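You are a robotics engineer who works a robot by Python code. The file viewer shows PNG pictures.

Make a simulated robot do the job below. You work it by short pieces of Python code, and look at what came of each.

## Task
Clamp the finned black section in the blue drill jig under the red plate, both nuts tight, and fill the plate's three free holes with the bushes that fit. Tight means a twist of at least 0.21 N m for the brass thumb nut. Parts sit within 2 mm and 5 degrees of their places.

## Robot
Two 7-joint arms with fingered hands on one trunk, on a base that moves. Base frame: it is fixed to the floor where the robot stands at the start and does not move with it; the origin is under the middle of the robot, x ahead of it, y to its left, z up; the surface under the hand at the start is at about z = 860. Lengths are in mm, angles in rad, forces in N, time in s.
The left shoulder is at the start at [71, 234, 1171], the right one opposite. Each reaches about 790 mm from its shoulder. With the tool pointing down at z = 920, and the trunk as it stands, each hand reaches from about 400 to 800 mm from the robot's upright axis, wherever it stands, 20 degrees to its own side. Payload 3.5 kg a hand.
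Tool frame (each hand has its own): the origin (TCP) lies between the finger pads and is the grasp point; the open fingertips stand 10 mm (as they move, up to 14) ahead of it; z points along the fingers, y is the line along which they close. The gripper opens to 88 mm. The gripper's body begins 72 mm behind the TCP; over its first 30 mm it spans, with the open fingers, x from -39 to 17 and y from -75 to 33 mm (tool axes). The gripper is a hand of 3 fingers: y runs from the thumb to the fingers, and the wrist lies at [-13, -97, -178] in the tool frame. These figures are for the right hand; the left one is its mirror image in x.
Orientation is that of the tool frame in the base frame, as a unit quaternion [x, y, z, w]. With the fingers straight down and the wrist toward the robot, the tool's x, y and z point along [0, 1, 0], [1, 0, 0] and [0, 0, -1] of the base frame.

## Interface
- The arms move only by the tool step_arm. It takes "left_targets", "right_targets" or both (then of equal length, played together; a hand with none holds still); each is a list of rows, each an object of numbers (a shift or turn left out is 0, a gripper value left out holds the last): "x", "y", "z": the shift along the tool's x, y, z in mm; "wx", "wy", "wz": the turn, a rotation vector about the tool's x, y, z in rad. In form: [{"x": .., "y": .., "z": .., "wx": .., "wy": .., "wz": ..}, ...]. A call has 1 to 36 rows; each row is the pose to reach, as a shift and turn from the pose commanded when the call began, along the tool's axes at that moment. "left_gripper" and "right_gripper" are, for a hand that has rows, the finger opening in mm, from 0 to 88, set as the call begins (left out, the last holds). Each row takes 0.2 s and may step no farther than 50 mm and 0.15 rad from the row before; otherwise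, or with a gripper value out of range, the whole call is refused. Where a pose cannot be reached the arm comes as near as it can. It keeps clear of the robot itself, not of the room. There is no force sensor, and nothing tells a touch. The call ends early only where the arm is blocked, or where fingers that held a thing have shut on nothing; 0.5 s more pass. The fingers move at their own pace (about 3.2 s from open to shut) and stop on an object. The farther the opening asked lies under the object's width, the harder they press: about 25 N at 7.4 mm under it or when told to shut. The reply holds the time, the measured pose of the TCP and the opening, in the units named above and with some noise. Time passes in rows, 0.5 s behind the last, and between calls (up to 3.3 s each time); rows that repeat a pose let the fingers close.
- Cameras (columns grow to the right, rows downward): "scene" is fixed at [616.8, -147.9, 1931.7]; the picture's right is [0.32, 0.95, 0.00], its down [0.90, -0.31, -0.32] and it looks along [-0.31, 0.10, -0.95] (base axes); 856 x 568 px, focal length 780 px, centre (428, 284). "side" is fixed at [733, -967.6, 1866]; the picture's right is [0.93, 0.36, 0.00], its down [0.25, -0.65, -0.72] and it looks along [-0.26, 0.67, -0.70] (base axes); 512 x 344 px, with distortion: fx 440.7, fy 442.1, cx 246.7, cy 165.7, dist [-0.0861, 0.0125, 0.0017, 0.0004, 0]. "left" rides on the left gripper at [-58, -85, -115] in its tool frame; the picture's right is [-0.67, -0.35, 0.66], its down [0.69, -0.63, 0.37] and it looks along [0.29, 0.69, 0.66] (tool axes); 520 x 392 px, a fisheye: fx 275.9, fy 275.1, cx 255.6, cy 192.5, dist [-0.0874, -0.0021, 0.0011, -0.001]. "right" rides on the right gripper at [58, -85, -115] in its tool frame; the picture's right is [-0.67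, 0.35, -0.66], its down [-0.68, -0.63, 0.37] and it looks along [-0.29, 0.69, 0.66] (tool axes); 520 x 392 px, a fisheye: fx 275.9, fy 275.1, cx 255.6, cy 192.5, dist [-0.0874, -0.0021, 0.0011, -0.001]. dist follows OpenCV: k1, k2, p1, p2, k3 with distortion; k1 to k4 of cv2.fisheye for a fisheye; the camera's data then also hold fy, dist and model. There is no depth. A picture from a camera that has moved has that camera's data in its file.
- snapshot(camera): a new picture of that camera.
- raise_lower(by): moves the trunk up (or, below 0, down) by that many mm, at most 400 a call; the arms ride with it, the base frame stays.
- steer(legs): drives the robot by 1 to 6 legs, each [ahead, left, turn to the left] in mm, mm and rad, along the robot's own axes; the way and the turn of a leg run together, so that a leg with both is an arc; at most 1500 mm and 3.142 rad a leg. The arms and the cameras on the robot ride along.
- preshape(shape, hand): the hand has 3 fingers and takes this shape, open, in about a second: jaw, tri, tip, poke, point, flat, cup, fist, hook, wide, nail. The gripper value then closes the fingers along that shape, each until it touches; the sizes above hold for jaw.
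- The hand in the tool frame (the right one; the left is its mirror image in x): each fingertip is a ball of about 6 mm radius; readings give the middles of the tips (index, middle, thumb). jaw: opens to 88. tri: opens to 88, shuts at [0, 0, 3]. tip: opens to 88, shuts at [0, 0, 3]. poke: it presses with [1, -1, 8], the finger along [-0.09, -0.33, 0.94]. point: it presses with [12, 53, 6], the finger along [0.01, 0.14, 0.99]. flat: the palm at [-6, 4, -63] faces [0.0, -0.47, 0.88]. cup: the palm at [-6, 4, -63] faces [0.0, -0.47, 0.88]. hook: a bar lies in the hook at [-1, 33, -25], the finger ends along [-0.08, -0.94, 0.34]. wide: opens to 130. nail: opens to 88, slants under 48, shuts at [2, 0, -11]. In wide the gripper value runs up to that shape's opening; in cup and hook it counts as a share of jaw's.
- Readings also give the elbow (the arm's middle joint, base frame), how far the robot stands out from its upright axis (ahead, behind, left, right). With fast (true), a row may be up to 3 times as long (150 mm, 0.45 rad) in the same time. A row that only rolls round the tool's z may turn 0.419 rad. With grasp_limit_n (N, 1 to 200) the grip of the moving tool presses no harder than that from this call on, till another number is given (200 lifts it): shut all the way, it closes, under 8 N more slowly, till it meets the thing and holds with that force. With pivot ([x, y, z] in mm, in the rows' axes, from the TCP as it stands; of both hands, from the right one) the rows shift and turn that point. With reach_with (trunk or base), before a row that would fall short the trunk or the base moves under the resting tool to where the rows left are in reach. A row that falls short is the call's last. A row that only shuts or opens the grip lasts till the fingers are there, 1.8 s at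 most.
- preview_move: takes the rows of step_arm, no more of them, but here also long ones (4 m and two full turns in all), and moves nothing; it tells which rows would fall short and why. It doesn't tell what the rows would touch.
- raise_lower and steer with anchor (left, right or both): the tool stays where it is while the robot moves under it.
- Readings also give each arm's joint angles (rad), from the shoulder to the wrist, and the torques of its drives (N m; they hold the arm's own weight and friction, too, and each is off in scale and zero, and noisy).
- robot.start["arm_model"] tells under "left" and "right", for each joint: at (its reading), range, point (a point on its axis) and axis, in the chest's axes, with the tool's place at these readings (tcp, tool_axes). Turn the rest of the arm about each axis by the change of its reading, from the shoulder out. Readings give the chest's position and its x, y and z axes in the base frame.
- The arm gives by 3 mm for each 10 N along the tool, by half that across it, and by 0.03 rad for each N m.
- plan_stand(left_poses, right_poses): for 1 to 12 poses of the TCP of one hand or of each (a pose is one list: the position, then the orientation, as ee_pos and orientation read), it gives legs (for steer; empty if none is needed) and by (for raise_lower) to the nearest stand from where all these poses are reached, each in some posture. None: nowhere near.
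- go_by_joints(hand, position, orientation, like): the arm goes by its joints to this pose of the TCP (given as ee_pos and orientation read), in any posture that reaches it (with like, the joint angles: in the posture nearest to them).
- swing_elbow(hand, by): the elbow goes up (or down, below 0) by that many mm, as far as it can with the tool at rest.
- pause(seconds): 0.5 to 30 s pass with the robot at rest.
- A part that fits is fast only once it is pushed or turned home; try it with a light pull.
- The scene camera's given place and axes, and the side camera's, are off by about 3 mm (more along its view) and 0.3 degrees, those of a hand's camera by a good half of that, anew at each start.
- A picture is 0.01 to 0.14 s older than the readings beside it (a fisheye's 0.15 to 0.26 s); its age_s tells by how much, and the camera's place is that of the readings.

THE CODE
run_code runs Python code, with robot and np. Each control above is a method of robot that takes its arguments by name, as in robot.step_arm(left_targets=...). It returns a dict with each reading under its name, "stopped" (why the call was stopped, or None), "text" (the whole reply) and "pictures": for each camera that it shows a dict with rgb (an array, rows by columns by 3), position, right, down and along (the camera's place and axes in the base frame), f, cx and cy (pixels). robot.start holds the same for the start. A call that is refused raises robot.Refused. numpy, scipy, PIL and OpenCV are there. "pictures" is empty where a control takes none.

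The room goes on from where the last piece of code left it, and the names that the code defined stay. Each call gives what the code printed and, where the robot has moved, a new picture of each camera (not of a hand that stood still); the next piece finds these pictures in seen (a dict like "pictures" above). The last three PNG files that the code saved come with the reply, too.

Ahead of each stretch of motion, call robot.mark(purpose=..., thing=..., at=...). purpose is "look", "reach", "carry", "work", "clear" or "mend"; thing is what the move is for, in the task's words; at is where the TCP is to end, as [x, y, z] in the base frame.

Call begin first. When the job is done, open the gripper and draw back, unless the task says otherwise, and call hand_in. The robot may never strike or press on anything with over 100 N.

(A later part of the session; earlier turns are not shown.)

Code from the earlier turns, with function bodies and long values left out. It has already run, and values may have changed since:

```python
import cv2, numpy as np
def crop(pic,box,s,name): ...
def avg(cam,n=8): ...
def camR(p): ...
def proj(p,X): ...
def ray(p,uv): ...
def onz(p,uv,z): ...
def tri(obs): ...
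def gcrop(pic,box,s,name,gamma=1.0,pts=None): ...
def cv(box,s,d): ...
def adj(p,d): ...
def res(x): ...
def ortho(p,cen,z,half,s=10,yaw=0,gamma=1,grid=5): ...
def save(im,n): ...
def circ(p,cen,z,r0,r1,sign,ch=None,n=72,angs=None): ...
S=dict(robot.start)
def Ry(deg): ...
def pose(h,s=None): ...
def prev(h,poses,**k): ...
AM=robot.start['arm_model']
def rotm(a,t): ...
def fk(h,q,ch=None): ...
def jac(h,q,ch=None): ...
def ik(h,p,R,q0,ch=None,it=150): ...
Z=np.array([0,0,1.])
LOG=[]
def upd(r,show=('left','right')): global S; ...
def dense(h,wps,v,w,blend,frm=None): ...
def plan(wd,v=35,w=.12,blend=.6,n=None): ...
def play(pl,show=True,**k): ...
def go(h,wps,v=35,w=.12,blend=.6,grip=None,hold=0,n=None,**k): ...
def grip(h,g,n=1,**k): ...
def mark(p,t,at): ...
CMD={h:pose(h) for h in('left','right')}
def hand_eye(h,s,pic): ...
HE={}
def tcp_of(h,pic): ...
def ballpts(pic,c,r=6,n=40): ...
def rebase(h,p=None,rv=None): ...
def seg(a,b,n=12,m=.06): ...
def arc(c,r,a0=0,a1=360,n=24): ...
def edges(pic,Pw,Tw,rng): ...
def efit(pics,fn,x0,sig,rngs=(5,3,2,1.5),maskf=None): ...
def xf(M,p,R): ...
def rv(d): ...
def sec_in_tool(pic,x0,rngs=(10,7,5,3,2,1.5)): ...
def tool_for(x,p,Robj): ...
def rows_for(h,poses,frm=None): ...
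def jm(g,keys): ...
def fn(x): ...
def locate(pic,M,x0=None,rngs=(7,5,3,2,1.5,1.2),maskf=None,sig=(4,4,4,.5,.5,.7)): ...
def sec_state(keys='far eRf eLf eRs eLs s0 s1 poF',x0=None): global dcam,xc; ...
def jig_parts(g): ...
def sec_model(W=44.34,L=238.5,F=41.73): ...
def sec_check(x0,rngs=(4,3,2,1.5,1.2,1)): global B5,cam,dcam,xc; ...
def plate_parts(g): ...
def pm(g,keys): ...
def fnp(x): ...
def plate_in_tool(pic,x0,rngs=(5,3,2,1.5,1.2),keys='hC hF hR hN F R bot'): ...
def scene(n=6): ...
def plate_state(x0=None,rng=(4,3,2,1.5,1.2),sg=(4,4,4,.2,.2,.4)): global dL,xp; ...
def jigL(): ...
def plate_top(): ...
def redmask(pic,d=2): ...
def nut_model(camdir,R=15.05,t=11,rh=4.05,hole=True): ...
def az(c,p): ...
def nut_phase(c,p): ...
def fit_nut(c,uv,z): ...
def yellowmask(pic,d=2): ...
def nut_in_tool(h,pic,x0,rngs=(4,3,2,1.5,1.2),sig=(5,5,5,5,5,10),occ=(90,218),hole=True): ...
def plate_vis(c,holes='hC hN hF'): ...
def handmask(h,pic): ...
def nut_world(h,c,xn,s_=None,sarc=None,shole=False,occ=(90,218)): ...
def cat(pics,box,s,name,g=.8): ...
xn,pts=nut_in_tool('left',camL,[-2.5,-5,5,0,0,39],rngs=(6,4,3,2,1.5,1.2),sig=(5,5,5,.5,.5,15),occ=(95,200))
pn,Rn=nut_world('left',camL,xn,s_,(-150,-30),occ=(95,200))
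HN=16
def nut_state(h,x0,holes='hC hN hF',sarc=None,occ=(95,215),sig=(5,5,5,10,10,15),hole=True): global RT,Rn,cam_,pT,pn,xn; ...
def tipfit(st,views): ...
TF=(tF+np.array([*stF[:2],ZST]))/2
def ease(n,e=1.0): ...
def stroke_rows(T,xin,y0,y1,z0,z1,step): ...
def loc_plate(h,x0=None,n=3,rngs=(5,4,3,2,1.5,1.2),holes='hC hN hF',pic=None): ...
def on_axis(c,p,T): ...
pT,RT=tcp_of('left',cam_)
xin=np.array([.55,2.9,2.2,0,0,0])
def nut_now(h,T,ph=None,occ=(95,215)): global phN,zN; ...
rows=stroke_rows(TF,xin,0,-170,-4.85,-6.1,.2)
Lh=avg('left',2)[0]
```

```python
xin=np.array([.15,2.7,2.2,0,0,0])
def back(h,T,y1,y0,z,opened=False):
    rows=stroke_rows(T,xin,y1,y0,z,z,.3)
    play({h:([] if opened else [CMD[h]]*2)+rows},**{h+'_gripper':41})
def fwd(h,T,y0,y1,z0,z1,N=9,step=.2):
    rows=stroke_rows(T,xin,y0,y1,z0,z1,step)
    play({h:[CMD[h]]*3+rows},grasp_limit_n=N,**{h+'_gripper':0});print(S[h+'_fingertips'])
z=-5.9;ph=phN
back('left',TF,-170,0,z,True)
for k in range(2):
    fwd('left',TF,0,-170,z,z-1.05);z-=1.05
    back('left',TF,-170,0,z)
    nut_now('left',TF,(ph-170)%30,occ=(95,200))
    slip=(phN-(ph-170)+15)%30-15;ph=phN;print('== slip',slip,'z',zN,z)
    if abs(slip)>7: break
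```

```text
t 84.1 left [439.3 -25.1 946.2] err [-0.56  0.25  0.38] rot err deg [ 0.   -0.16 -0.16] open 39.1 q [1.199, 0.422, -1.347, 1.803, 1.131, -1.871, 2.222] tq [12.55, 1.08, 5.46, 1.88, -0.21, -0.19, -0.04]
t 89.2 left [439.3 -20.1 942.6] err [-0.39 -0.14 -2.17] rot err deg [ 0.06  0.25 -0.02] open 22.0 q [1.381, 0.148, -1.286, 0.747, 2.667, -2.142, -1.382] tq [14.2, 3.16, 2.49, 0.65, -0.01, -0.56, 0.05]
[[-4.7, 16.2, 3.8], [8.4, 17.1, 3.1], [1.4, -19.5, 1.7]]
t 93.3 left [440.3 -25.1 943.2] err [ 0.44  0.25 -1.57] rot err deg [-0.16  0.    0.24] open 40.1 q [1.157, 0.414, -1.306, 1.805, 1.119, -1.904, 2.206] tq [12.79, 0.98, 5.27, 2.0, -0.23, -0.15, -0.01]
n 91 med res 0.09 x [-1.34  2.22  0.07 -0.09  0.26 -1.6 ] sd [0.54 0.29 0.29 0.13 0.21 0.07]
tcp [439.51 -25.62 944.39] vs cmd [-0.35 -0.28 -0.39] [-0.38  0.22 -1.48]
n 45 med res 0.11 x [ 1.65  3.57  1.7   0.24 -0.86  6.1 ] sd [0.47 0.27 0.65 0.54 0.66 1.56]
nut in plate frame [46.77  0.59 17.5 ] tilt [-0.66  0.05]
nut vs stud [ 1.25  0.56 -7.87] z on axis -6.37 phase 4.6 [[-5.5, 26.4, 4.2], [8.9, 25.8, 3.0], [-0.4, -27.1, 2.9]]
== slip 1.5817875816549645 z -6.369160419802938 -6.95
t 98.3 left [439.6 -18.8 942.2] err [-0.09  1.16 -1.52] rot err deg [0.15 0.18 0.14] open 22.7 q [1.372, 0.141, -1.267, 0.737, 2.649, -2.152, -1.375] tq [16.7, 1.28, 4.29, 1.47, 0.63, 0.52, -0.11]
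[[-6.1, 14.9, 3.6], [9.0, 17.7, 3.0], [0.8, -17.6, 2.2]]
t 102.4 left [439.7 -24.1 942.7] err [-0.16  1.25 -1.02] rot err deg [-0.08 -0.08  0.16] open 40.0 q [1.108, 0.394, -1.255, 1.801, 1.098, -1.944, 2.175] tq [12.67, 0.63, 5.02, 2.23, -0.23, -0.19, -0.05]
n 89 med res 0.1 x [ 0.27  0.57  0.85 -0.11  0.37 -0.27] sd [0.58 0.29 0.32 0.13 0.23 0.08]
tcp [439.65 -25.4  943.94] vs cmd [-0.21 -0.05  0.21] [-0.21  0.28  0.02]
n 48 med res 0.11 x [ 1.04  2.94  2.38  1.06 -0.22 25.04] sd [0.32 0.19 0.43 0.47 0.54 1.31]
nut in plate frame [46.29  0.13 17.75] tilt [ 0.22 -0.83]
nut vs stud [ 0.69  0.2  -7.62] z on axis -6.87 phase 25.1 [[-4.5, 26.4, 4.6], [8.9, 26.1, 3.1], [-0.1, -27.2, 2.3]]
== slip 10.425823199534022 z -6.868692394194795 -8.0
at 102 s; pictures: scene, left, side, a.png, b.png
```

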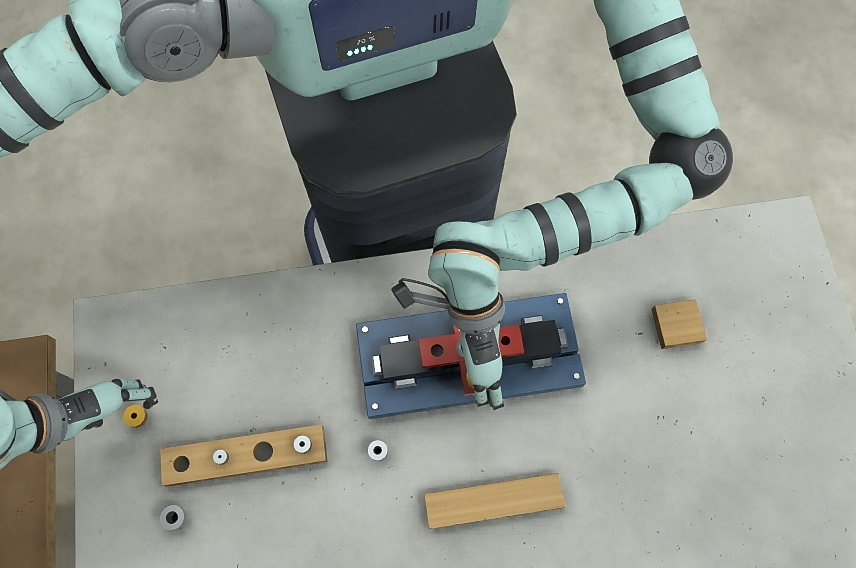

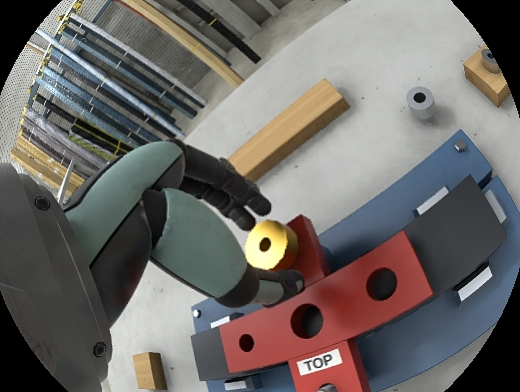

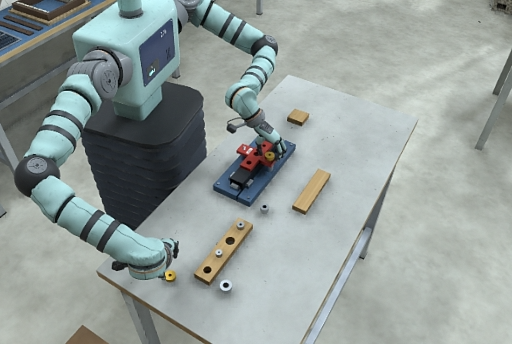

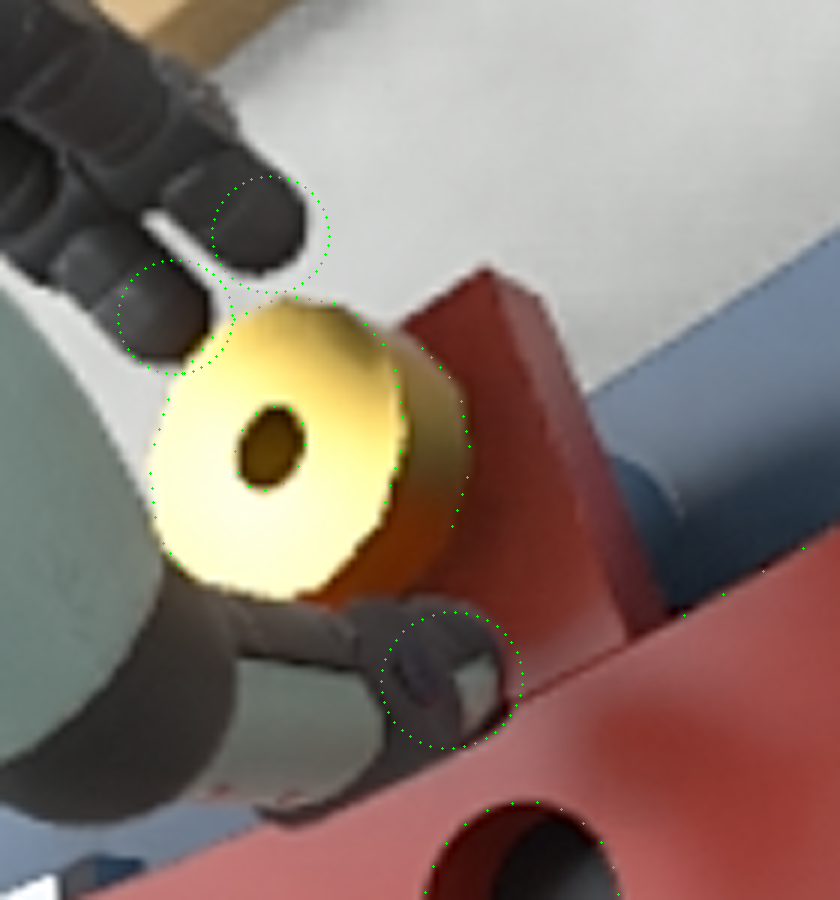

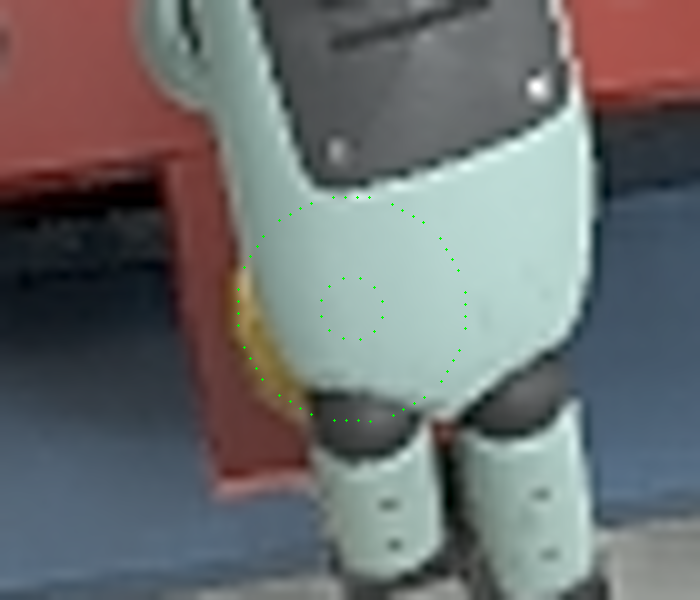

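```python
def wrench(h,q,tq,base):
    J=jac(h,q);sg=np.array([.35,.35,.2,.2,.035,.035,.035])
    A_=-J.T/sg[:,None];b=(np.array(tq)-np.array(base))/sg;pr=np.diag(1/np.array([20,20,20,.05,.05,2]))
    Cv=np.linalg.inv(A_.T@A_+pr@pr);w=Cv@A_.T@b
    return w,np.sqrt(Cv[5,5])
baseL=[15.3,2.2,3.7,1.38,.35,.02,-.005]
for r_ in LOG:
    if r_.get('time',0)>69 and r_['left_joint angles'][6]<-1: print(r_['time'],wrench('left',r_['left_joint angles'],r_['left_joint torques'],baseL))
z=-7.1
for k in range(3):
    rows=stroke_rows(TF,xin,0,-170,z,z-.6,.2)
    play({'left':[tool_for(xin,TF+(HN+z)*Z,rv([0,0,0]))]*3+rows},left_gripper=0,grasp_limit_n=9);z-=.6
    w_=wrench('left',S['left_joint angles'],S['left_joint torques'],baseL);print('== wrench',w_,S['left_fingertips'])
    if w_[0][5]>.15: break
    back('left',TF,-170,0,z)
    nut_now('left',TF,(ph-170)%30,occ=(95,200))
    slip=(phN-(ph-170)+15)%30-15;ph=phN;print('== slip',slip,'z',zN,z)
```

```text
70.2 (array([-0.27,  7.35, -1.55,  0.  , -0.01,  0.03]), np.float64(0.03941995735731423))
71.6 (array([ 0.12,  0.12,  0.13, -0.01,  0.01,  0.01]), np.float64(0.03944491761553207))
80.0 (array([-2.97, -0.64,  1.28,  0.  , -0.01,  0.02]), np.float64(0.03946287272579775))
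81.3 (array([-0.1 , -0.11, -0.11,  0.01, -0.01, -0.  ]), np.float64(0.03943437477559252))
89.2 (array([ 1.26, -3.51,  1.31,  0.02, -0.02,  0.03]), np.float64(0.0396988144249064))
98.3 (array([-1.63,  3.15, -0.76,  0.  , -0.01, -0.01]), np.float64(0.03959064281708929))
t 108.1 left [438.5 -18.1 942.6] err [-1.19  1.86 -1.42] rot err deg [0.  0.  0.3] open 20.6 q [1.358, 0.15, -1.237, 0.761, 2.628, -2.161, -1.353] tq [14.75, 2.94, 3.7, 1.76, 0.45, -0.15, 0.1]
== wrench (array([ 1.74, -1.63, -1.06,  0.01,  0.  , -0.04]), np.float64(0.039578149264100485)) [[-5.4, 15.0, 3.3], [9.3, 16.0, 4.2], [0.3, -17.3, 2.2]]
t 112.2 left [440.2 -23.3 944.3] err [0.34 2.05 0.28] rot err deg [ 0.08 -0.24  0.08] open 40.4 q [1.187, 0.422, -1.337, 1.806, 1.131, -1.885, 2.225] tq [13.05, 1.08, 5.23, 1.83, -0.21, -0.18, -0.05]
n 86 med res 0.09 x [-1.74  2.19  0.61 -0.11  0.45 -1.07] sd [0.59 0.3  0.3  0.13 0.23 0.08]
tcp [438.25 -24.93 943.88] vs cmd [-1.61  0.42 -0.14] [-0.25  0.17 -0.99]
n 44 med res 0.1 x [ 2.08  2.42  2.35  0.67 -0.43  4.7 ] sd [0.45 0.25 0.61 0.58 0.56 1.42]
nut in plate frame [45.98 -0.01 17.66] tilt [-0.19 -0.45]
nut vs stud [ 0.36  0.12 -7.71] z on axis -7.3 phase 3.7 [[-4.5, 26.8, 2.9], [10.0, 26.9, 2.9], [0.1, -26.7, 2.5]]
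== slip -1.3504803997396664 z -7.301215783417092 -7.699999999999999
t 117.4 left [439.6 -19.1 942.9] err [-0.09  0.86 -0.52] rot err deg [-0.34  0.13 -0.02] open 22.3 q [1.375, 0.154, -1.281, 0.759, 2.655, -2.131, -1.384] tq [14.38, 2.71, 3.5, 1.52, 0.5, -0.13, 0.04]
== wrench (array([ 1.98, -1.34, -0.21,  0.04, -0.02, -0.02]), np.float64(0.039646702485907244)) [[-4.6, 15.8, 2.9], [10.2, 16.8, 2.8], [-1.4, -19.6, 1.8]]
t 122.0 left [439.6 -23.1 940.6] err [-0.26  2.25 -2.82] rot err deg [-0.08 -0.08  0.  ] open 40.2 q [1.14, 0.408, -1.297, 1.798, 1.103, -1.902, 2.189] tq [11.82, 1.46, 5.37, 2.55, -0.29, -0.13, -0.03]
n 87 med res 0.09 x [-0.2   1.09  0.4   0.02  0.27  0.16] sd [0.54 0.28 0.3  0.13 0.21 0.07]
tcp [438.96 -23.98 943.46] vs cmd [-0.89  1.36  0.04] [-0.03  0.16  0.09]
n 45 med res 0.11 x [ 0.64  1.15  3.07  0.44  0.07 13.52] sd [0.41 0.22 0.55 0.47 0.52 1.42]
nut in plate frame [45.29 -0.44 17.98] tilt [ 0.3  -0.37]
nut vs stud [-0.39 -0.19 -7.39] z on axis -7.87 phase 13.6 [[-5.1, 25.3, 2.5], [9.5, 26.9, 4.3], [0.5, -26.6, 3.9]]
== slip -0.09485715389183724 z -7.871466617273427 -8.299999999999999
t 127.0 left [439.3 -21.  941. ] err [-0.39 -1.04 -1.82] rot err deg [-0.41  0.05 -0.02] open 20.9 q [1.363, 0.147, -1.26, 0.75, 2.635, -2.14, -1.384] tq [15.63, 2.41, 3.47, 1.24, 0.5, -0.23, 0.05]
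== wrench (array([ 1.66, -1.74, -1.82,  0.01, -0.01,  0.02]), np.float64(0.03957756623362638)) [[-4.3, 16.4, 3.4], [9.9, 15.8, 2.4], [-0.4, -18.5, 2.4]]
t 131.1 left [439.7 -24.7 941.9] err [-0.16  0.65 -0.92] rot err deg [0.24 0.08 0.16] open 37.8 q [1.098, 0.391, -1.251, 1.798, 1.089, -1.948, 2.166] tq [12.65, 0.61, 5.07, 2.46, -0.35, -0.06, -0.03]
n 86 med res 0.1 x [-0.57  2.3   0.53 -0.36  0.56 -0.71] sd [0.57 0.3  0.3  0.14 0.23 0.08]
tcp [438.86 -24.8  942.2 ] vs cmd [-1.    0.54 -0.62] [-0.34  0.4  -0.69]
n 42 med res 0.12 x [ 1.64  2.34  2.62  1.16 -0.2  27.23] sd [0.4  0.24 0.54 0.67 0.57 1.58]
nut in plate frame [46.14  0.08 16.25] tilt [ 0.33 -0.78]
nut vs stud [ 0.54  0.18 -9.12] z on axis -8.51 phase 26.5 [[-4.7, 25.9, 4.1], [9.0, 26.9, 4.7], [0.3, -27.6, 3.2]]
== slip 2.927094553181604 z -8.51219193835891 -8.899999999999999
at 131 s; pictures: scene, side, a.png, b.png
```

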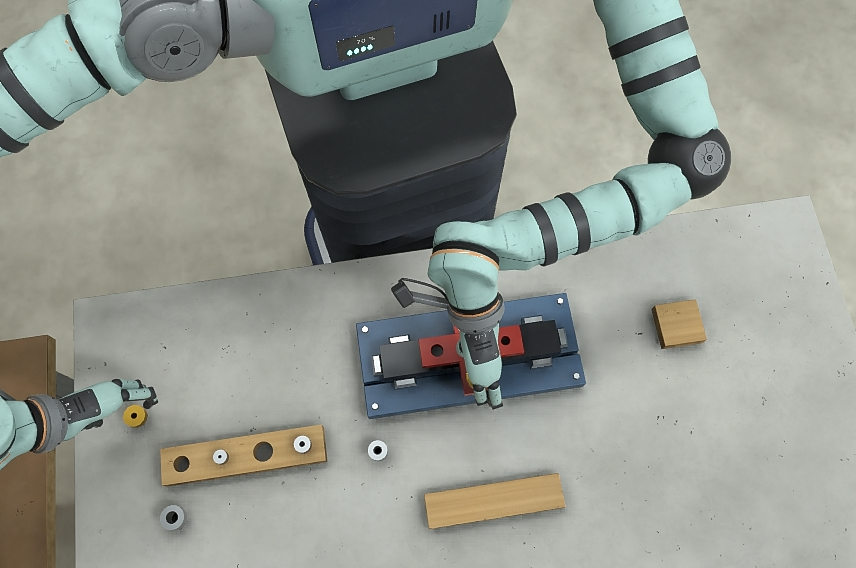

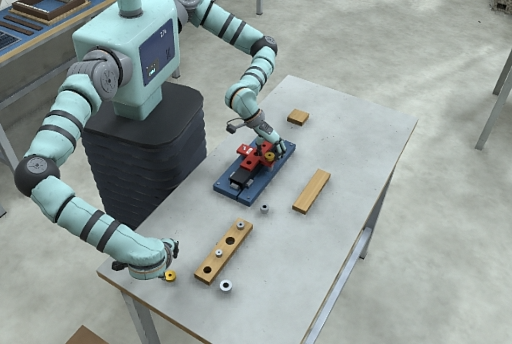

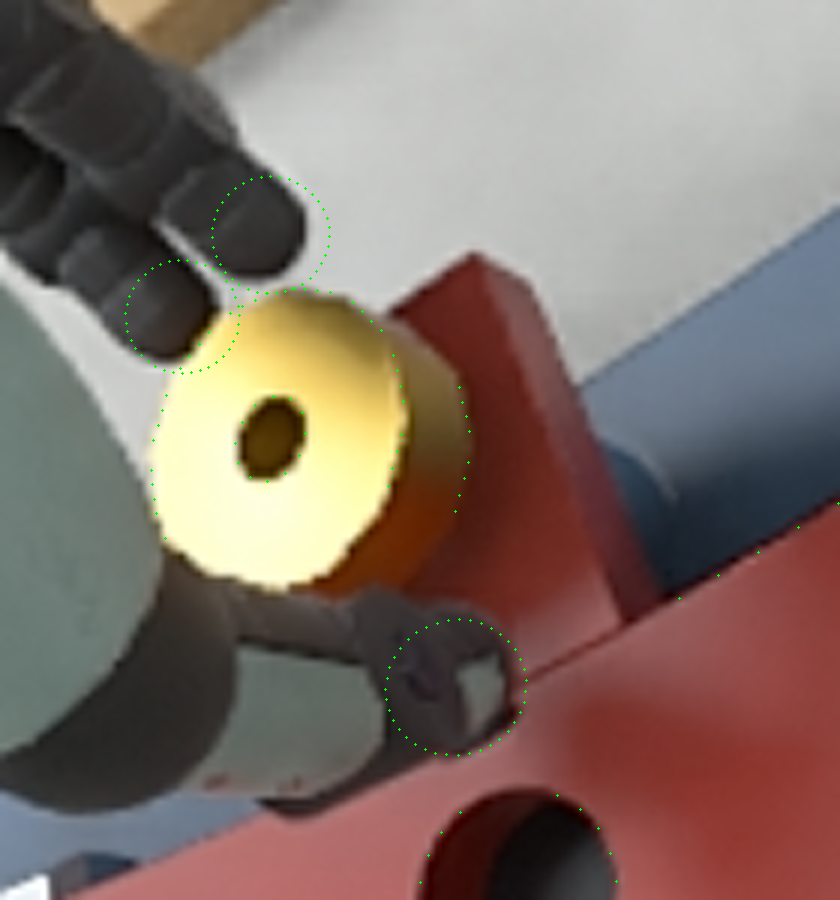

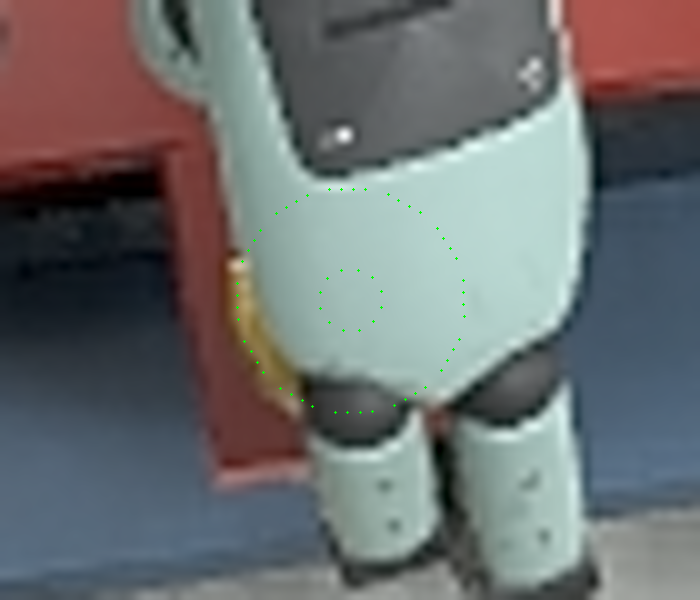

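```python
# gravity model of the left arm from free readings (link first moments + zero offsets)
def greg(h,q,ch):
    p,R,pts,axs=fk(h,q,ch);m=AM[h];Rs=[];Rr=ch[1].copy()
    for i in range(7):
        a=np.array(m['axis'][i]);Rr=Rr@rotm(a/np.linalg.norm(a),q[i]-m['at'][i]);Rs.append(Rr)
    Y=np.zeros((7,35))
    for i in range(7):
        for j in range(i+1):
            c=np.cross(Z,axs[j])*9.81
            Y[j,4*i]=c@(pts[i]-pts[j])/1000;Y[j,4*i+1:4*i+4]=c@Rs[i]*.05
    Y[:,28:]=np.eye(7)*.2
    return Y
def chs(r_): return (np.array(r_['chest position']),np.array(r_['chest axes']).T)
SG=np.array([.35,.35,.2,.2,.035,.035,.03])
def gfit(h):
    Ys=[];bs=[];seen_=set()
    for r_ in LOG:
        if h+'_joint angles' in r_ and r_[h+'_opening']>37 and not 53.8<r_[h+'_opening']<56:
            Ys.append(greg(h,r_[h+'_joint angles'],chs(r_))/SG[:,None]);bs.append(np.array(r_[h+'_joint torques'])/SG)
    Y=np.vstack(Ys);b=np.concatenate(bs);th=np.linalg.solve(Y.T@Y+np.eye(35)*.3,Y.T@b)
    print(h,len(Ys),'res',(Y@th-b).reshape(-1,7).std(0)*SG);return th
TH={h:gfit(h) for h in('left','right')}
def wr(h,r_=None):
    r_=r_ or S;return wrench(h,r_[h+'_joint angles'],r_[h+'_joint torques'],greg(h,r_[h+'_joint angles'],chs(r_))@TH[h])
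z=-8.7
rows=stroke_rows(TF,xin,0,-170,z,z-.5,.2)
play({'left':[tool_for(xin,TF+(HN+z)*Z,rv([0,0,0]))]*3+rows},left_gripper=0,grasp_limit_n=9);z-=.5
w_=wr('left');print('== wrench',w_,S['left_fingertips'])
if w_[0][5]<.12:
    back('left',TF,-170,0,z)
    nut_now('left',TF,(ph-170)%30,occ=(95,200))
    slip=(phN-(ph-170)+15)%30-15;ph=phN;print('== slip',slip,'z',zN,z)
    rows=stroke_rows(TF,xin,0,-90,z,z-.15,.2);z-=.15
    play({'left':[CMD['left']]*3+rows},left_gripper=0,grasp_limit_n=9);yaw=-90
    w_=wr('left');print('== wrench',w_,S['left_fingertips'])
    nut_now('left',TF,ph,occ=(95,215))
```

```text
left 25 res [0.25 0.33 0.1  0.19 0.04 0.04 0.03]
right 42 res [0.28 0.37 0.07 0.12 0.03 0.03 0.02]
t 136.4 left [440.9 -18.5 940.2] err [ 1.21  1.46 -2.32] rot err deg [-0.5   0.12 -0.02] open 21.4 q [1.358, 0.145, -1.239, 0.752, 2.625, -2.155, -1.368] tq [15.9, 1.03, 4.61, 2.58, 1.12, 0.68, -0.15]
== wrench (array([ 0.86,  3.9 , -1.58,  0.03, -0.01,  0.02]), np.float64(0.03959154258921911)) [[-5.0, 15.2, 2.9], [9.4, 16.4, 3.4], [0.1, -17.8, 3.3]]
t 140.5 left [440.5 -24.  941.6] err [ 0.64  1.35 -0.92] rot err deg [ 0.   -0.16  0.16] open 39.7 q [1.169, 0.415, -1.328, 1.801, 1.117, -1.89, 2.217] tq [12.35, 1.46, 5.29, 1.93, -0.23, -0.09, -0.03]
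n 87 med res 0.08 x [-1.05  2.12  0.65  0.01  0.52 -1.43] sd [0.55 0.27 0.29 0.12 0.22 0.08]
tcp [439.12 -25.27 942.43] vs cmd [-0.73  0.07 -0.09] [-0.18  0.26 -1.25]
n 46 med res 0.11 x [ 1.11  2.76  1.97  0.39 -0.35 15.58] sd [0.42 0.23 0.56 0.49 0.59 1.48]
nut in plate frame [45.91 -0.02 15.84] tilt [-0.06 -0.22]
nut vs stud [ 0.29  0.12 -9.53] z on axis -9.19 phase 14.3 [[-5.0, 26.2, 3.0], [8.8, 26.2, 3.5], [0.7, -28.3, 2.2]]
== slip 7.791170845305828 z -9.189488313085349 -9.2
t 144.1 left [438.3 -21.8 941.4] err [ 0.99  0.7  -0.97] rot err deg [-0.23  0.11  0.11] open 22.5 q [1.271, 0.628, -1.393, 1.573, 1.894, -0.88, -0.291] tq [14.56, 1.65, 6.07, 2.09, 0.58, 0.4, 0.09]
== wrench (array([ 2.06,  0.48, -1.56, -0.02, -0.01, -0.02]), np.float64(0.05185622284194691)) [[-5.8, 17.2, 3.4], [10.4, 17.5, 4.0], [0.2, -17.0, 1.5]]
n 116 med res 0.09 x [-3.26 -1.35 -1.55 -0.3   0.51  2.98] sd [0.48 0.17 0.18 0.08 0.18 0.06]
tcp [437.26 -21.47 940.74] vs cmd [-0.05  1.02 -1.64] [-0.52  0.71  3.12]
n 44 med res 0.1 x [ 1.86  2.94  2.97 -0.22  1.   13.37] sd [0.62 0.37 0.79 0.53 0.64 1.47]
nut in plate frame [46.06 -0.62 15.13] tilt [ 1.03 -0.27]
nut vs stud [  0.33  -0.5  -10.24] z on axis -9.59 phase 16.5 [[-5.8, 17.2, 3.4], [10.4, 17.5, 4.0], [0.2, -17.0, 1.5]]
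at 144 s; pictures: scene, left, side, a.png, b.png
```

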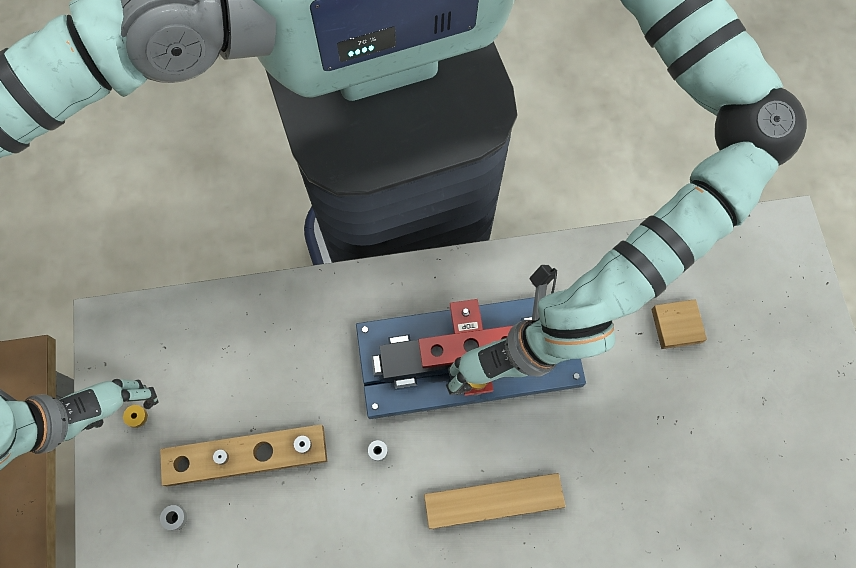

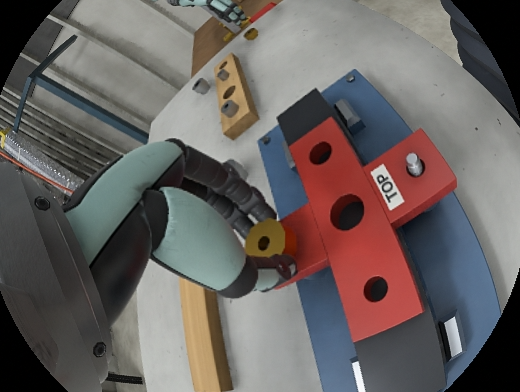

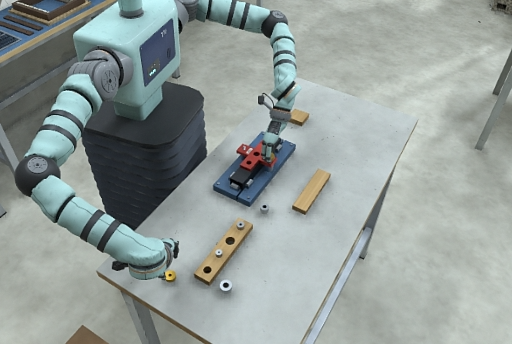

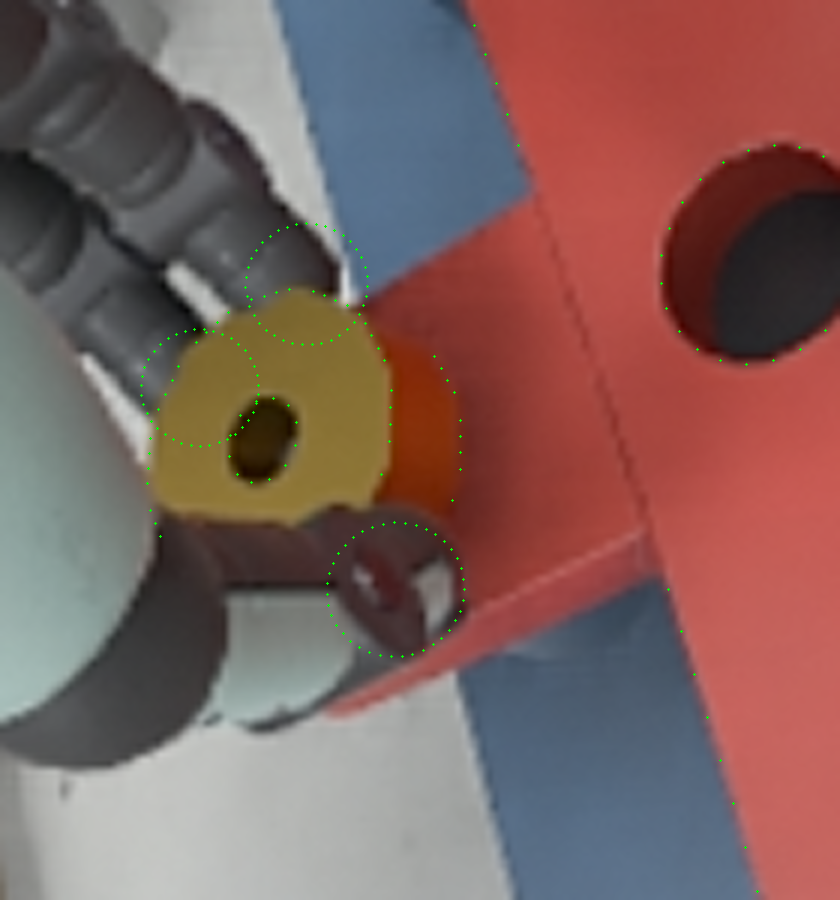

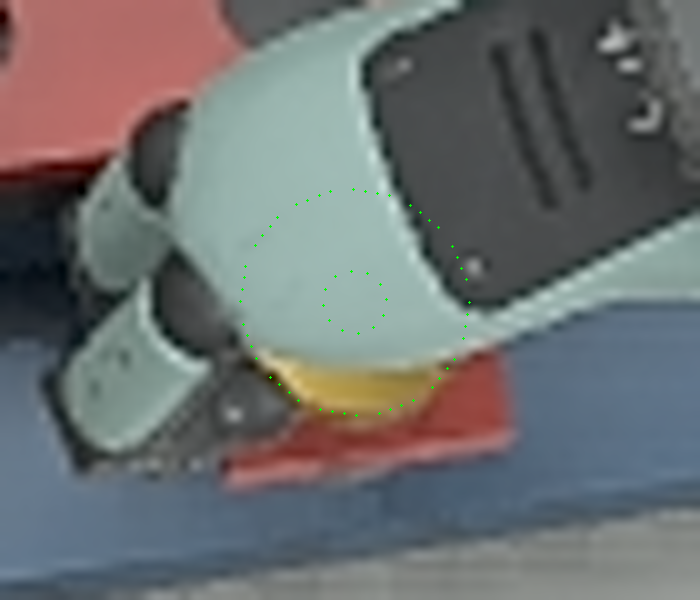

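```python
rows=stroke_rows(TF,xin,-90,-170,z,z-.2,.17);z-=.2
play({'left':rows});yaw=-170
w_=wr('left');print('== wrench',w_,S['left_fingertips'])
nut_now('left',TF,ph,occ=(95,215))
gcrop(avg('right',8)[0],(350,85,420,150),14,'c.png',.7)
```

```text
t 146.7 left [438.9 -19.1 941.4] err [-0.79  0.86 -0.77] rot err deg [0.   0.   0.14] open 23.0 q [1.372, 0.148, -1.274, 0.752, 2.646, -2.138, -1.377] tq [15.24, 2.46, 3.47, 1.73, 0.41, -0.05, 0.02]
== wrench (array([ 0.98, -0.46, -0.41, -0.02,  0.02,  0.01]), np.float64(0.03952639221266851)) [[-4.3, 15.6, 2.8], [9.0, 17.0, 2.9], [-2.1, -17.3, 2.9]]
n 72 med res 0.09 x [-0.64  1.02 -1.38 -0.14  0.07  0.19] sd [0.23 0.5  0.74 0.16 0.18 0.12]
tcp [439.13 -19.46 941.06] vs cmd [-0.56  0.5  -1.12] [-0.07  0.22  0.28]
n 42 med res 0.09 x [ 0.28  3.46  2.68  0.41  0.4  20.36] sd [0.47 0.28 0.61 0.55 0.63 1.47]
nut in plate frame [45.18 -0.54 15.18] tilt [-0.31  0.35]
nut vs stud [ -0.52  -0.26 -10.19] z on axis -9.58 phase 0.6 [[-4.3, 15.6, 2.8], [9.0, 17.0, 2.9], [-2.1, -17.3, 2.9]]
at 147 s; pictures: scene, left, side, a.png, b.png, c.png
```

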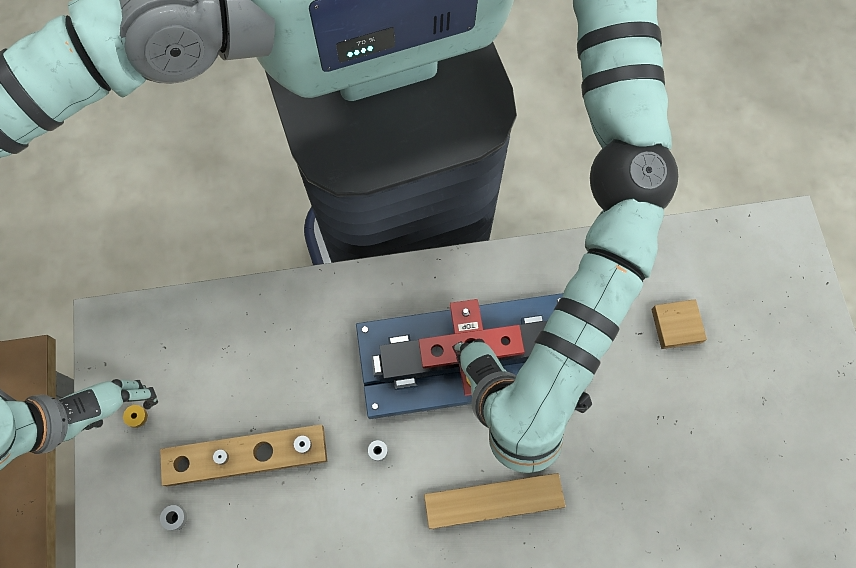

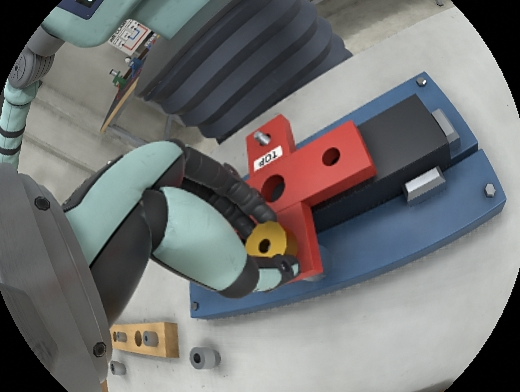

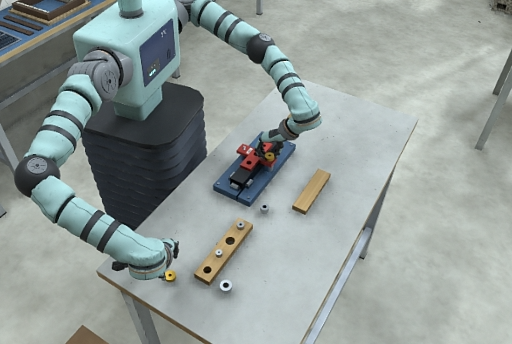

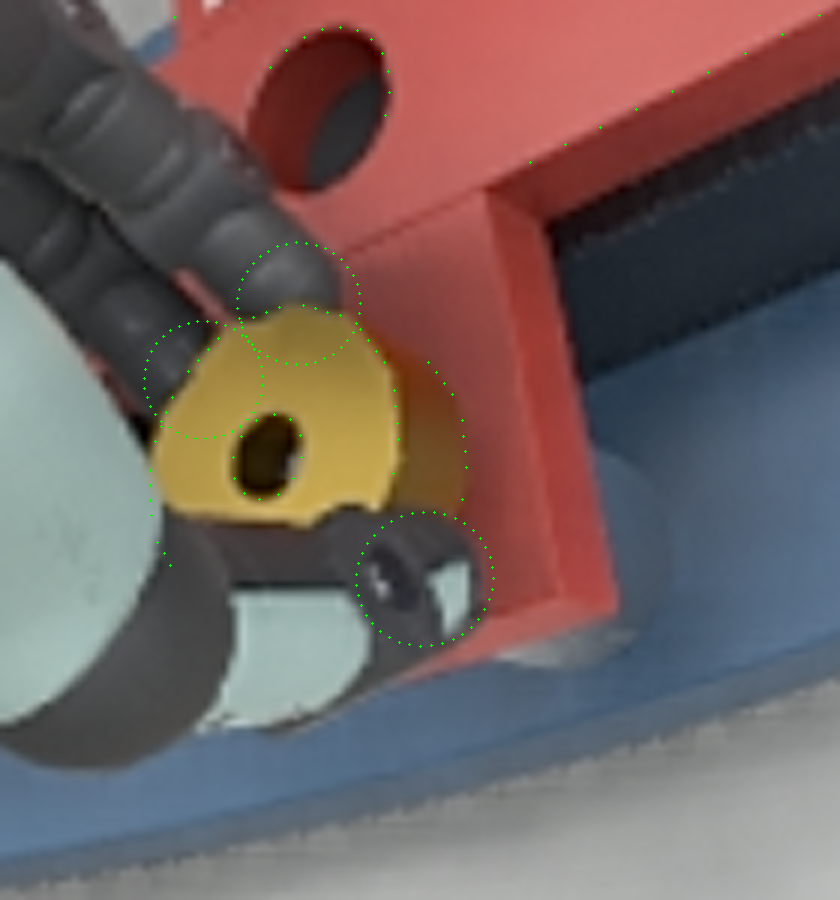

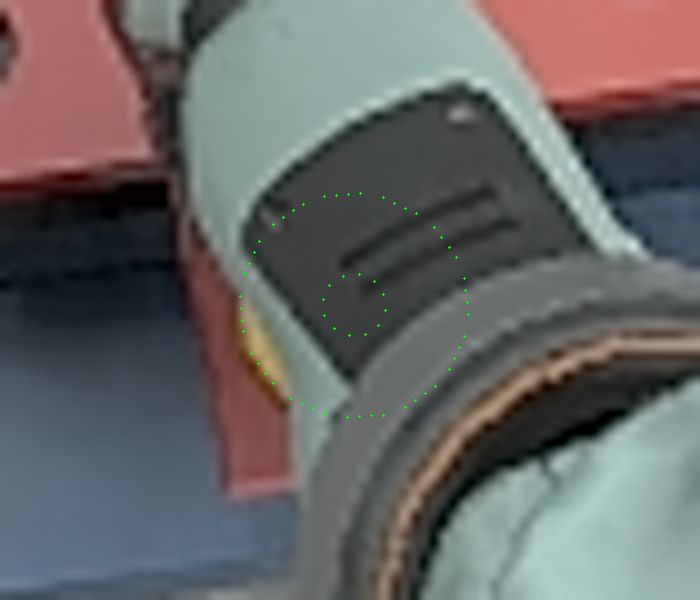

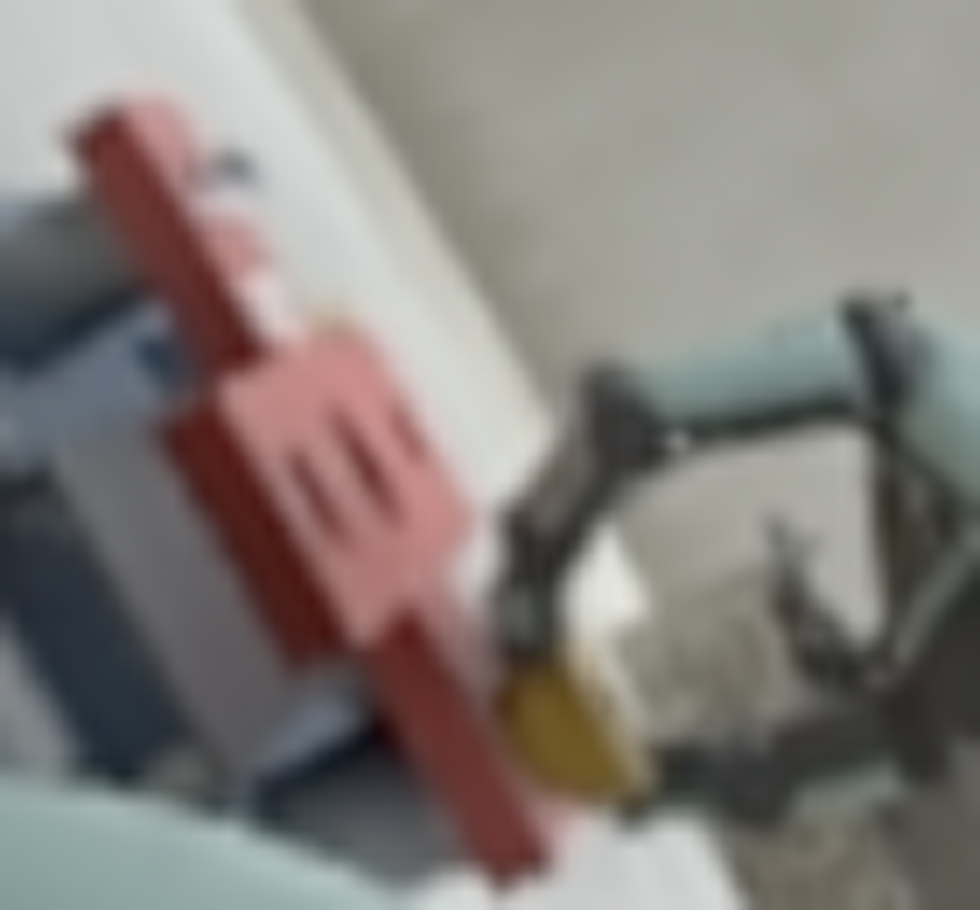

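```python
z=-9.3
back('left',TF,-170,-35,z);yaw=-35
nut_now('left',TF,(phN-yaw)%30,occ=(95,200));ph=phN;print('== start',ph,zN)
for k in range(3):
    rows=stroke_rows(TF,xin,yaw,yaw-45,z,z,.15);yaw-=45
    play({'left':([CMD['left']]*3 if k==0 else [])+rows},left_gripper=0,grasp_limit_n=13)
    w_=wr('left');print('== wrench',w_,S['left_fingertips'])
    nut_now('left',TF,xn[5],occ=(95,215));print('== phase',phN,'in hand',xn[5],zN)
    if w_[0][5]>.1: break
```

```text
t 150.3 left [436.1 -24.1 941.2] err [-2.24  0.67 -1.22] rot err deg [-0.36 -0.06  0.03] open 40.8 q [1.159, 0.585, -1.326, 1.854, 1.009, -1.292, 1.4] tq [12.15, 2.0, 5.74, 1.84, -0.13, 0.1, -0.01]
n 100 med res 0.1 x [-0.69  9.77  0.58 -0.08  0.16 -5.51] sd [0.58 0.37 0.28 0.13 0.26 0.07]
tcp [436.66 -24.73 942.72] vs cmd [-1.68  0.04  0.3 ] [-0.37  0.1  -5.43]
n 48 med res 0.09 x [ 2.19  3.89  0.74  0.4  -0.26 10.76] sd [0.41 0.24 0.53 0.44 0.5  1.35]
nut in plate frame [46.58 -0.57 14.89] tilt [-0.37  0.17]
nut vs stud [  0.85  -0.54 -10.48] z on axis -9.49 phase 0.3 [[-4.2, 26.1, 2.8], [9.7, 27.8, 2.9], [0.2, -26.4, 2.4]]
== start 0.3391549195839083 -9.493543879306799
t 153.7 left [434.3 -22.5 941.7] err [-3.02  0.47 -0.72] rot err deg [ 0.01 -0.11  0.1 ] open 21.9 q [1.253, 0.649, -1.391, 1.655, 1.651, -0.836, 0.035] tq [13.97, 3.72, 6.61, 0.57, -0.11, 0.11, -0.15]
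== wrench (array([-1.33, -1.92, -1.64, -0.  , -0.03,  0.11]), np.float64(0.053432880886846834)) [[-5.0, 14.1, 3.0], [9.3, 17.5, 4.4], [-1.7, -16.0, 2.1]]
n 116 med res 0.1 x [-2.38 -1.74 -0.38 -0.1   0.32  1.47] sd [0.56 0.22 0.17 0.09 0.21 0.07]
tcp [436.14 -23.1  941.78] vs cmd [-1.19 -0.14 -0.64] [-0.16  0.26  1.49]
n 42 med res 0.12 x [ 1.58  4.56  1.04  0.33  0.48 -0.82] sd [0.65 0.41 0.86 0.61 0.73 2.06]
nut in plate frame [46.74 -1.09 14.25] tilt [ 0.09 -0.36]
nut vs stud [  0.92  -1.09 -11.12] z on axis -9.57 phase 10.7 [[-5.0, 14.1, 3.0], [9.3, 17.5, 4.4], [-1.7, -16.0, 2.1]]
== phase 10.67563174996208 in hand -0.8152261866318935 -9.565002608197801
at 154 s; pictures: scene, left, side, a.png, b.png
```

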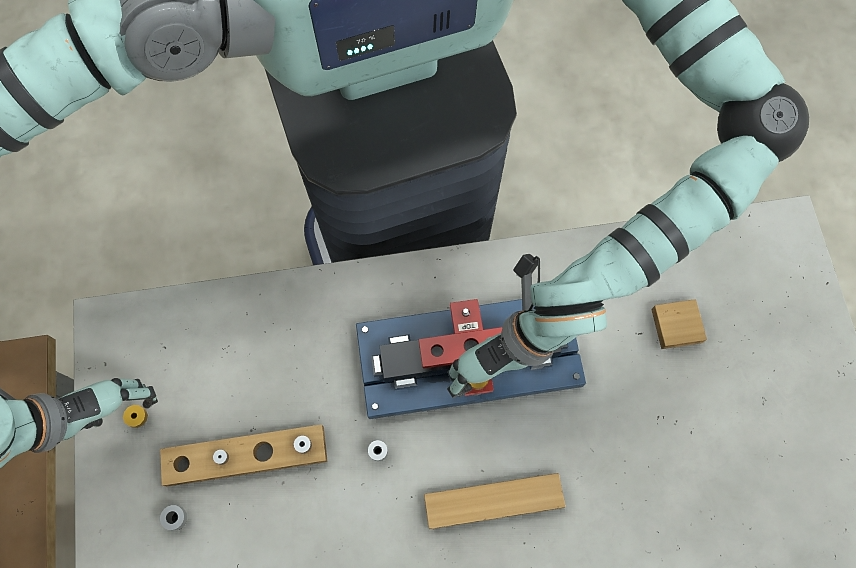

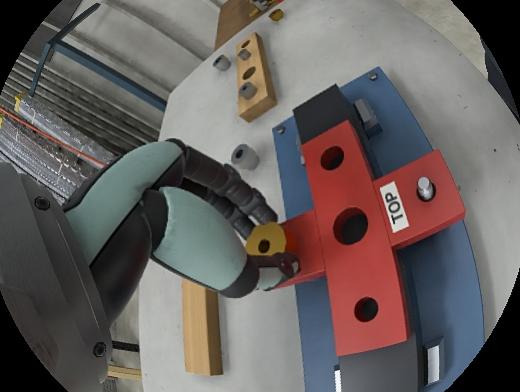

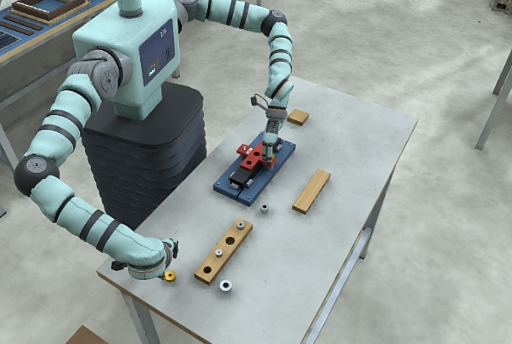

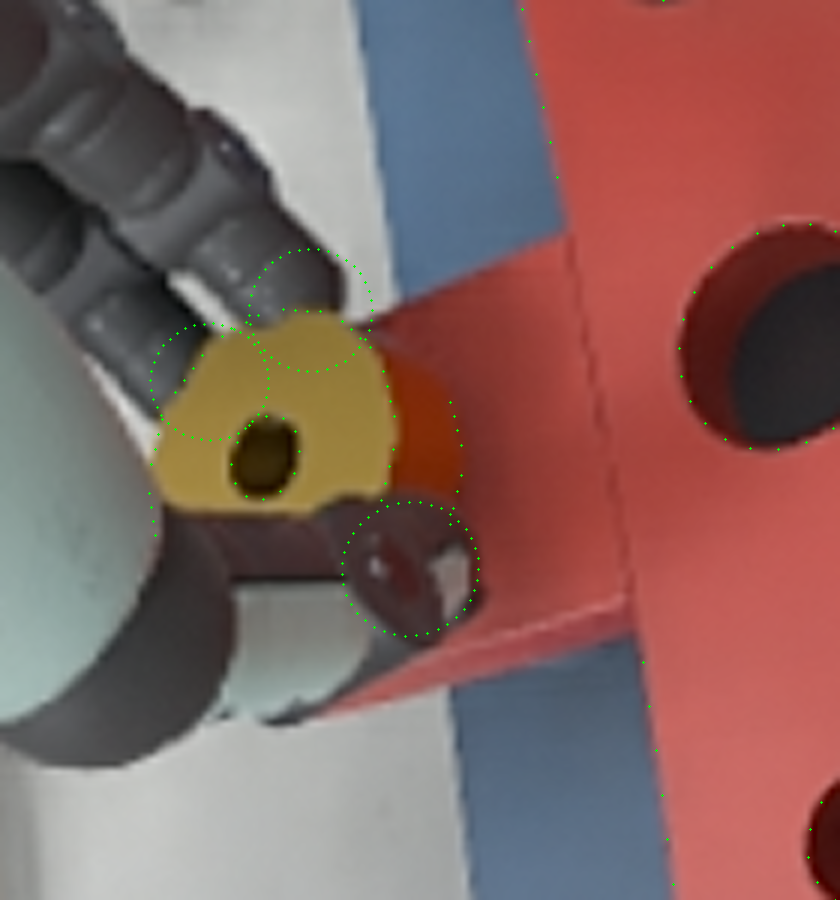

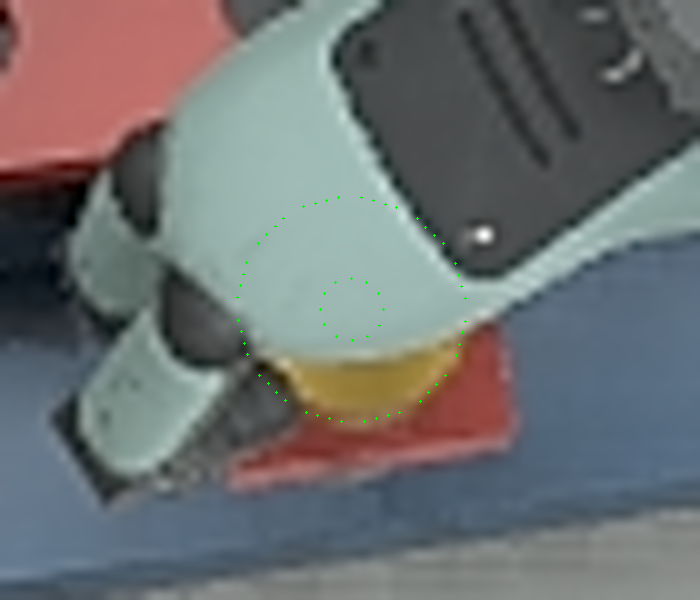

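```python
for k in range(3):
    rows=stroke_rows(TF,xin,yaw,yaw-15,z-.3,z-.3,.1);yaw-=15
    play({'left':([CMD['left']]*2 if k==0 else [])+rows},left_gripper=0,grasp_limit_n=25)
    w_=wr('left');print('== wrench',w_,S['left_fingertips'])
    nut_now('left',TF,xn[5]+6,occ=(95,215));print('== phase',phN,'in hand',xn[5],zN)
    if w_[0][5]>.36: break
```

```text
t 155.4 left [436.8 -21.1 941.5] err [-0.53  1.16 -0.62] rot err deg [-0.11  0.12  0.3 ] open 18.8 q [1.227, 0.602, -1.323, 1.532, 1.951, -0.983, -0.393] tq [14.0, 3.29, 6.08, 1.42, 0.15, -0.1, -0.26]
== wrench (array([ 0.09, -2.05, -1.66,  0.01, -0.02,  0.31]), np.float64(0.05062443870906613)) [[-7.5, 14.5, 2.8], [10.5, 15.9, 3.4], [-5.1, -14.1, 2.0]]
n 116 med res 0.1 x [-1.73  0.14 -0.66 -0.15  0.02  0.22] sd [0.43 0.17 0.21 0.08 0.16 0.06]
tcp [435.9  -22.23 941.67] vs cmd [-1.43  0.03 -0.45] [-0.28  0.12  0.62]
n 40 med res 0.21 x [ 3.84  5.85 -1.54  0.57  0.12 13.4 ] sd [1.17 0.65 1.47 0.91 0.72 1.85]
nut in plate frame [47.74 -3.73 11.59] tilt [-0.5   0.11]
nut vs stud [  1.43  -3.86 -13.78] z on axis -9.37 phase 9.0 [[-7.5, 14.5, 2.8], [10.5, 15.9, 3.4], [-5.1, -14.1, 2.0]]
== phase 9.021398562914726 in hand 13.404222155351281 -9.368314737655396
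t 156.7 left [431.3 -18.1 940.7] err [-6.22  3.48 -1.42] rot err deg [-0.09  0.13  0.3 ] open 16.9 q [1.215, 0.536, -1.267, 1.4, 2.166, -1.203, -0.686] tq [18.41, 4.31, 9.3, -1.67, -0.99, 1.53, -0.53]
== wrench (array([-13.04,   4.54,  -1.84,   0.02,  -0.03,   0.14]), np.float64(0.04775768678243329)) [[-4.9, 8.7, 2.2], [8.1, 17.4, 4.4], [-1.6, -12.9, 0.6]]
n 132 med res 0.09 x [-3.68  1.33 -0.69 -0.13  0.2   0.23] sd [0.32 0.17 0.25 0.08 0.13 0.04]
tcp [433.83 -20.4  941.56] vs cmd [-3.69  1.18 -0.56] [-0.41  0.4   0.64]
n 32 med res 0.24 x [ 2.82  7.99 -0.49  0.51  0.13 -6.36] sd [1.27 0.76 1.57 1.05 0.83 2.35]
nut in plate frame [46.61 -3.13 12.51] tilt [-0.21  0.43]
nut vs stud [  0.42  -3.07 -12.86] z on axis -9.59 phase 4.3 [[-4.9, 8.7, 2.2], [8.1, 17.4, 4.4], [-1.6, -12.9, 0.6]]
== phase 4.283429900237195 in hand -6.359142183568313 -9.585700322086382
t 157.9 left [433.  -17.8 940.9] err [-4.88  3.18 -1.22] rot err deg [-0.22  0.07 -0.02] open 17.1 q [1.232, 0.45, -1.237, 1.243, 2.332, -1.447, -0.911] tq [19.85, 3.55, 9.06, -0.79, -0.63, 1.88, -0.45]
== wrench (array([-13.63,   6.83,  -2.16,  -0.  ,  -0.  ,  -0.02]), np.float64(0.04543430354162279)) [[-5.8, 10.4, 0.8], [9.1, 16.9, 3.6], [-7.1, -8.8, -0.1]]
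n 108 med res 0.09 x [-5.44  3.21 -1.55 -0.11  0.21  0.37] sd [0.3  0.22 0.45 0.12 0.13 0.06]
tcp [432.68 -17.99 940.77] vs cmd [-5.21  2.98 -1.35] [-0.3   0.39  0.3 ]
n 11 med res 0.11 x [ 1.53  6.64  1.55  3.82  0.24 36.08] sd [2.24 1.52 2.73 1.96 1.04 4.47]
nut in plate frame [43.03 -1.05 13.76] tilt [-3.24  1.72]
nut vs stud [ -2.73  -0.38 -11.61] z on axis -11.28 phase 1.3 [[-5.8, 10.4, 0.8], [9.1, 16.9, 3.6], [-7.1, -8.8, -0.1]]
== phase 1.3369238427848416 in hand 36.07863080253938 -11.275179556644957
at 158 s; pictures: scene, left, side, a.png, b.png
```

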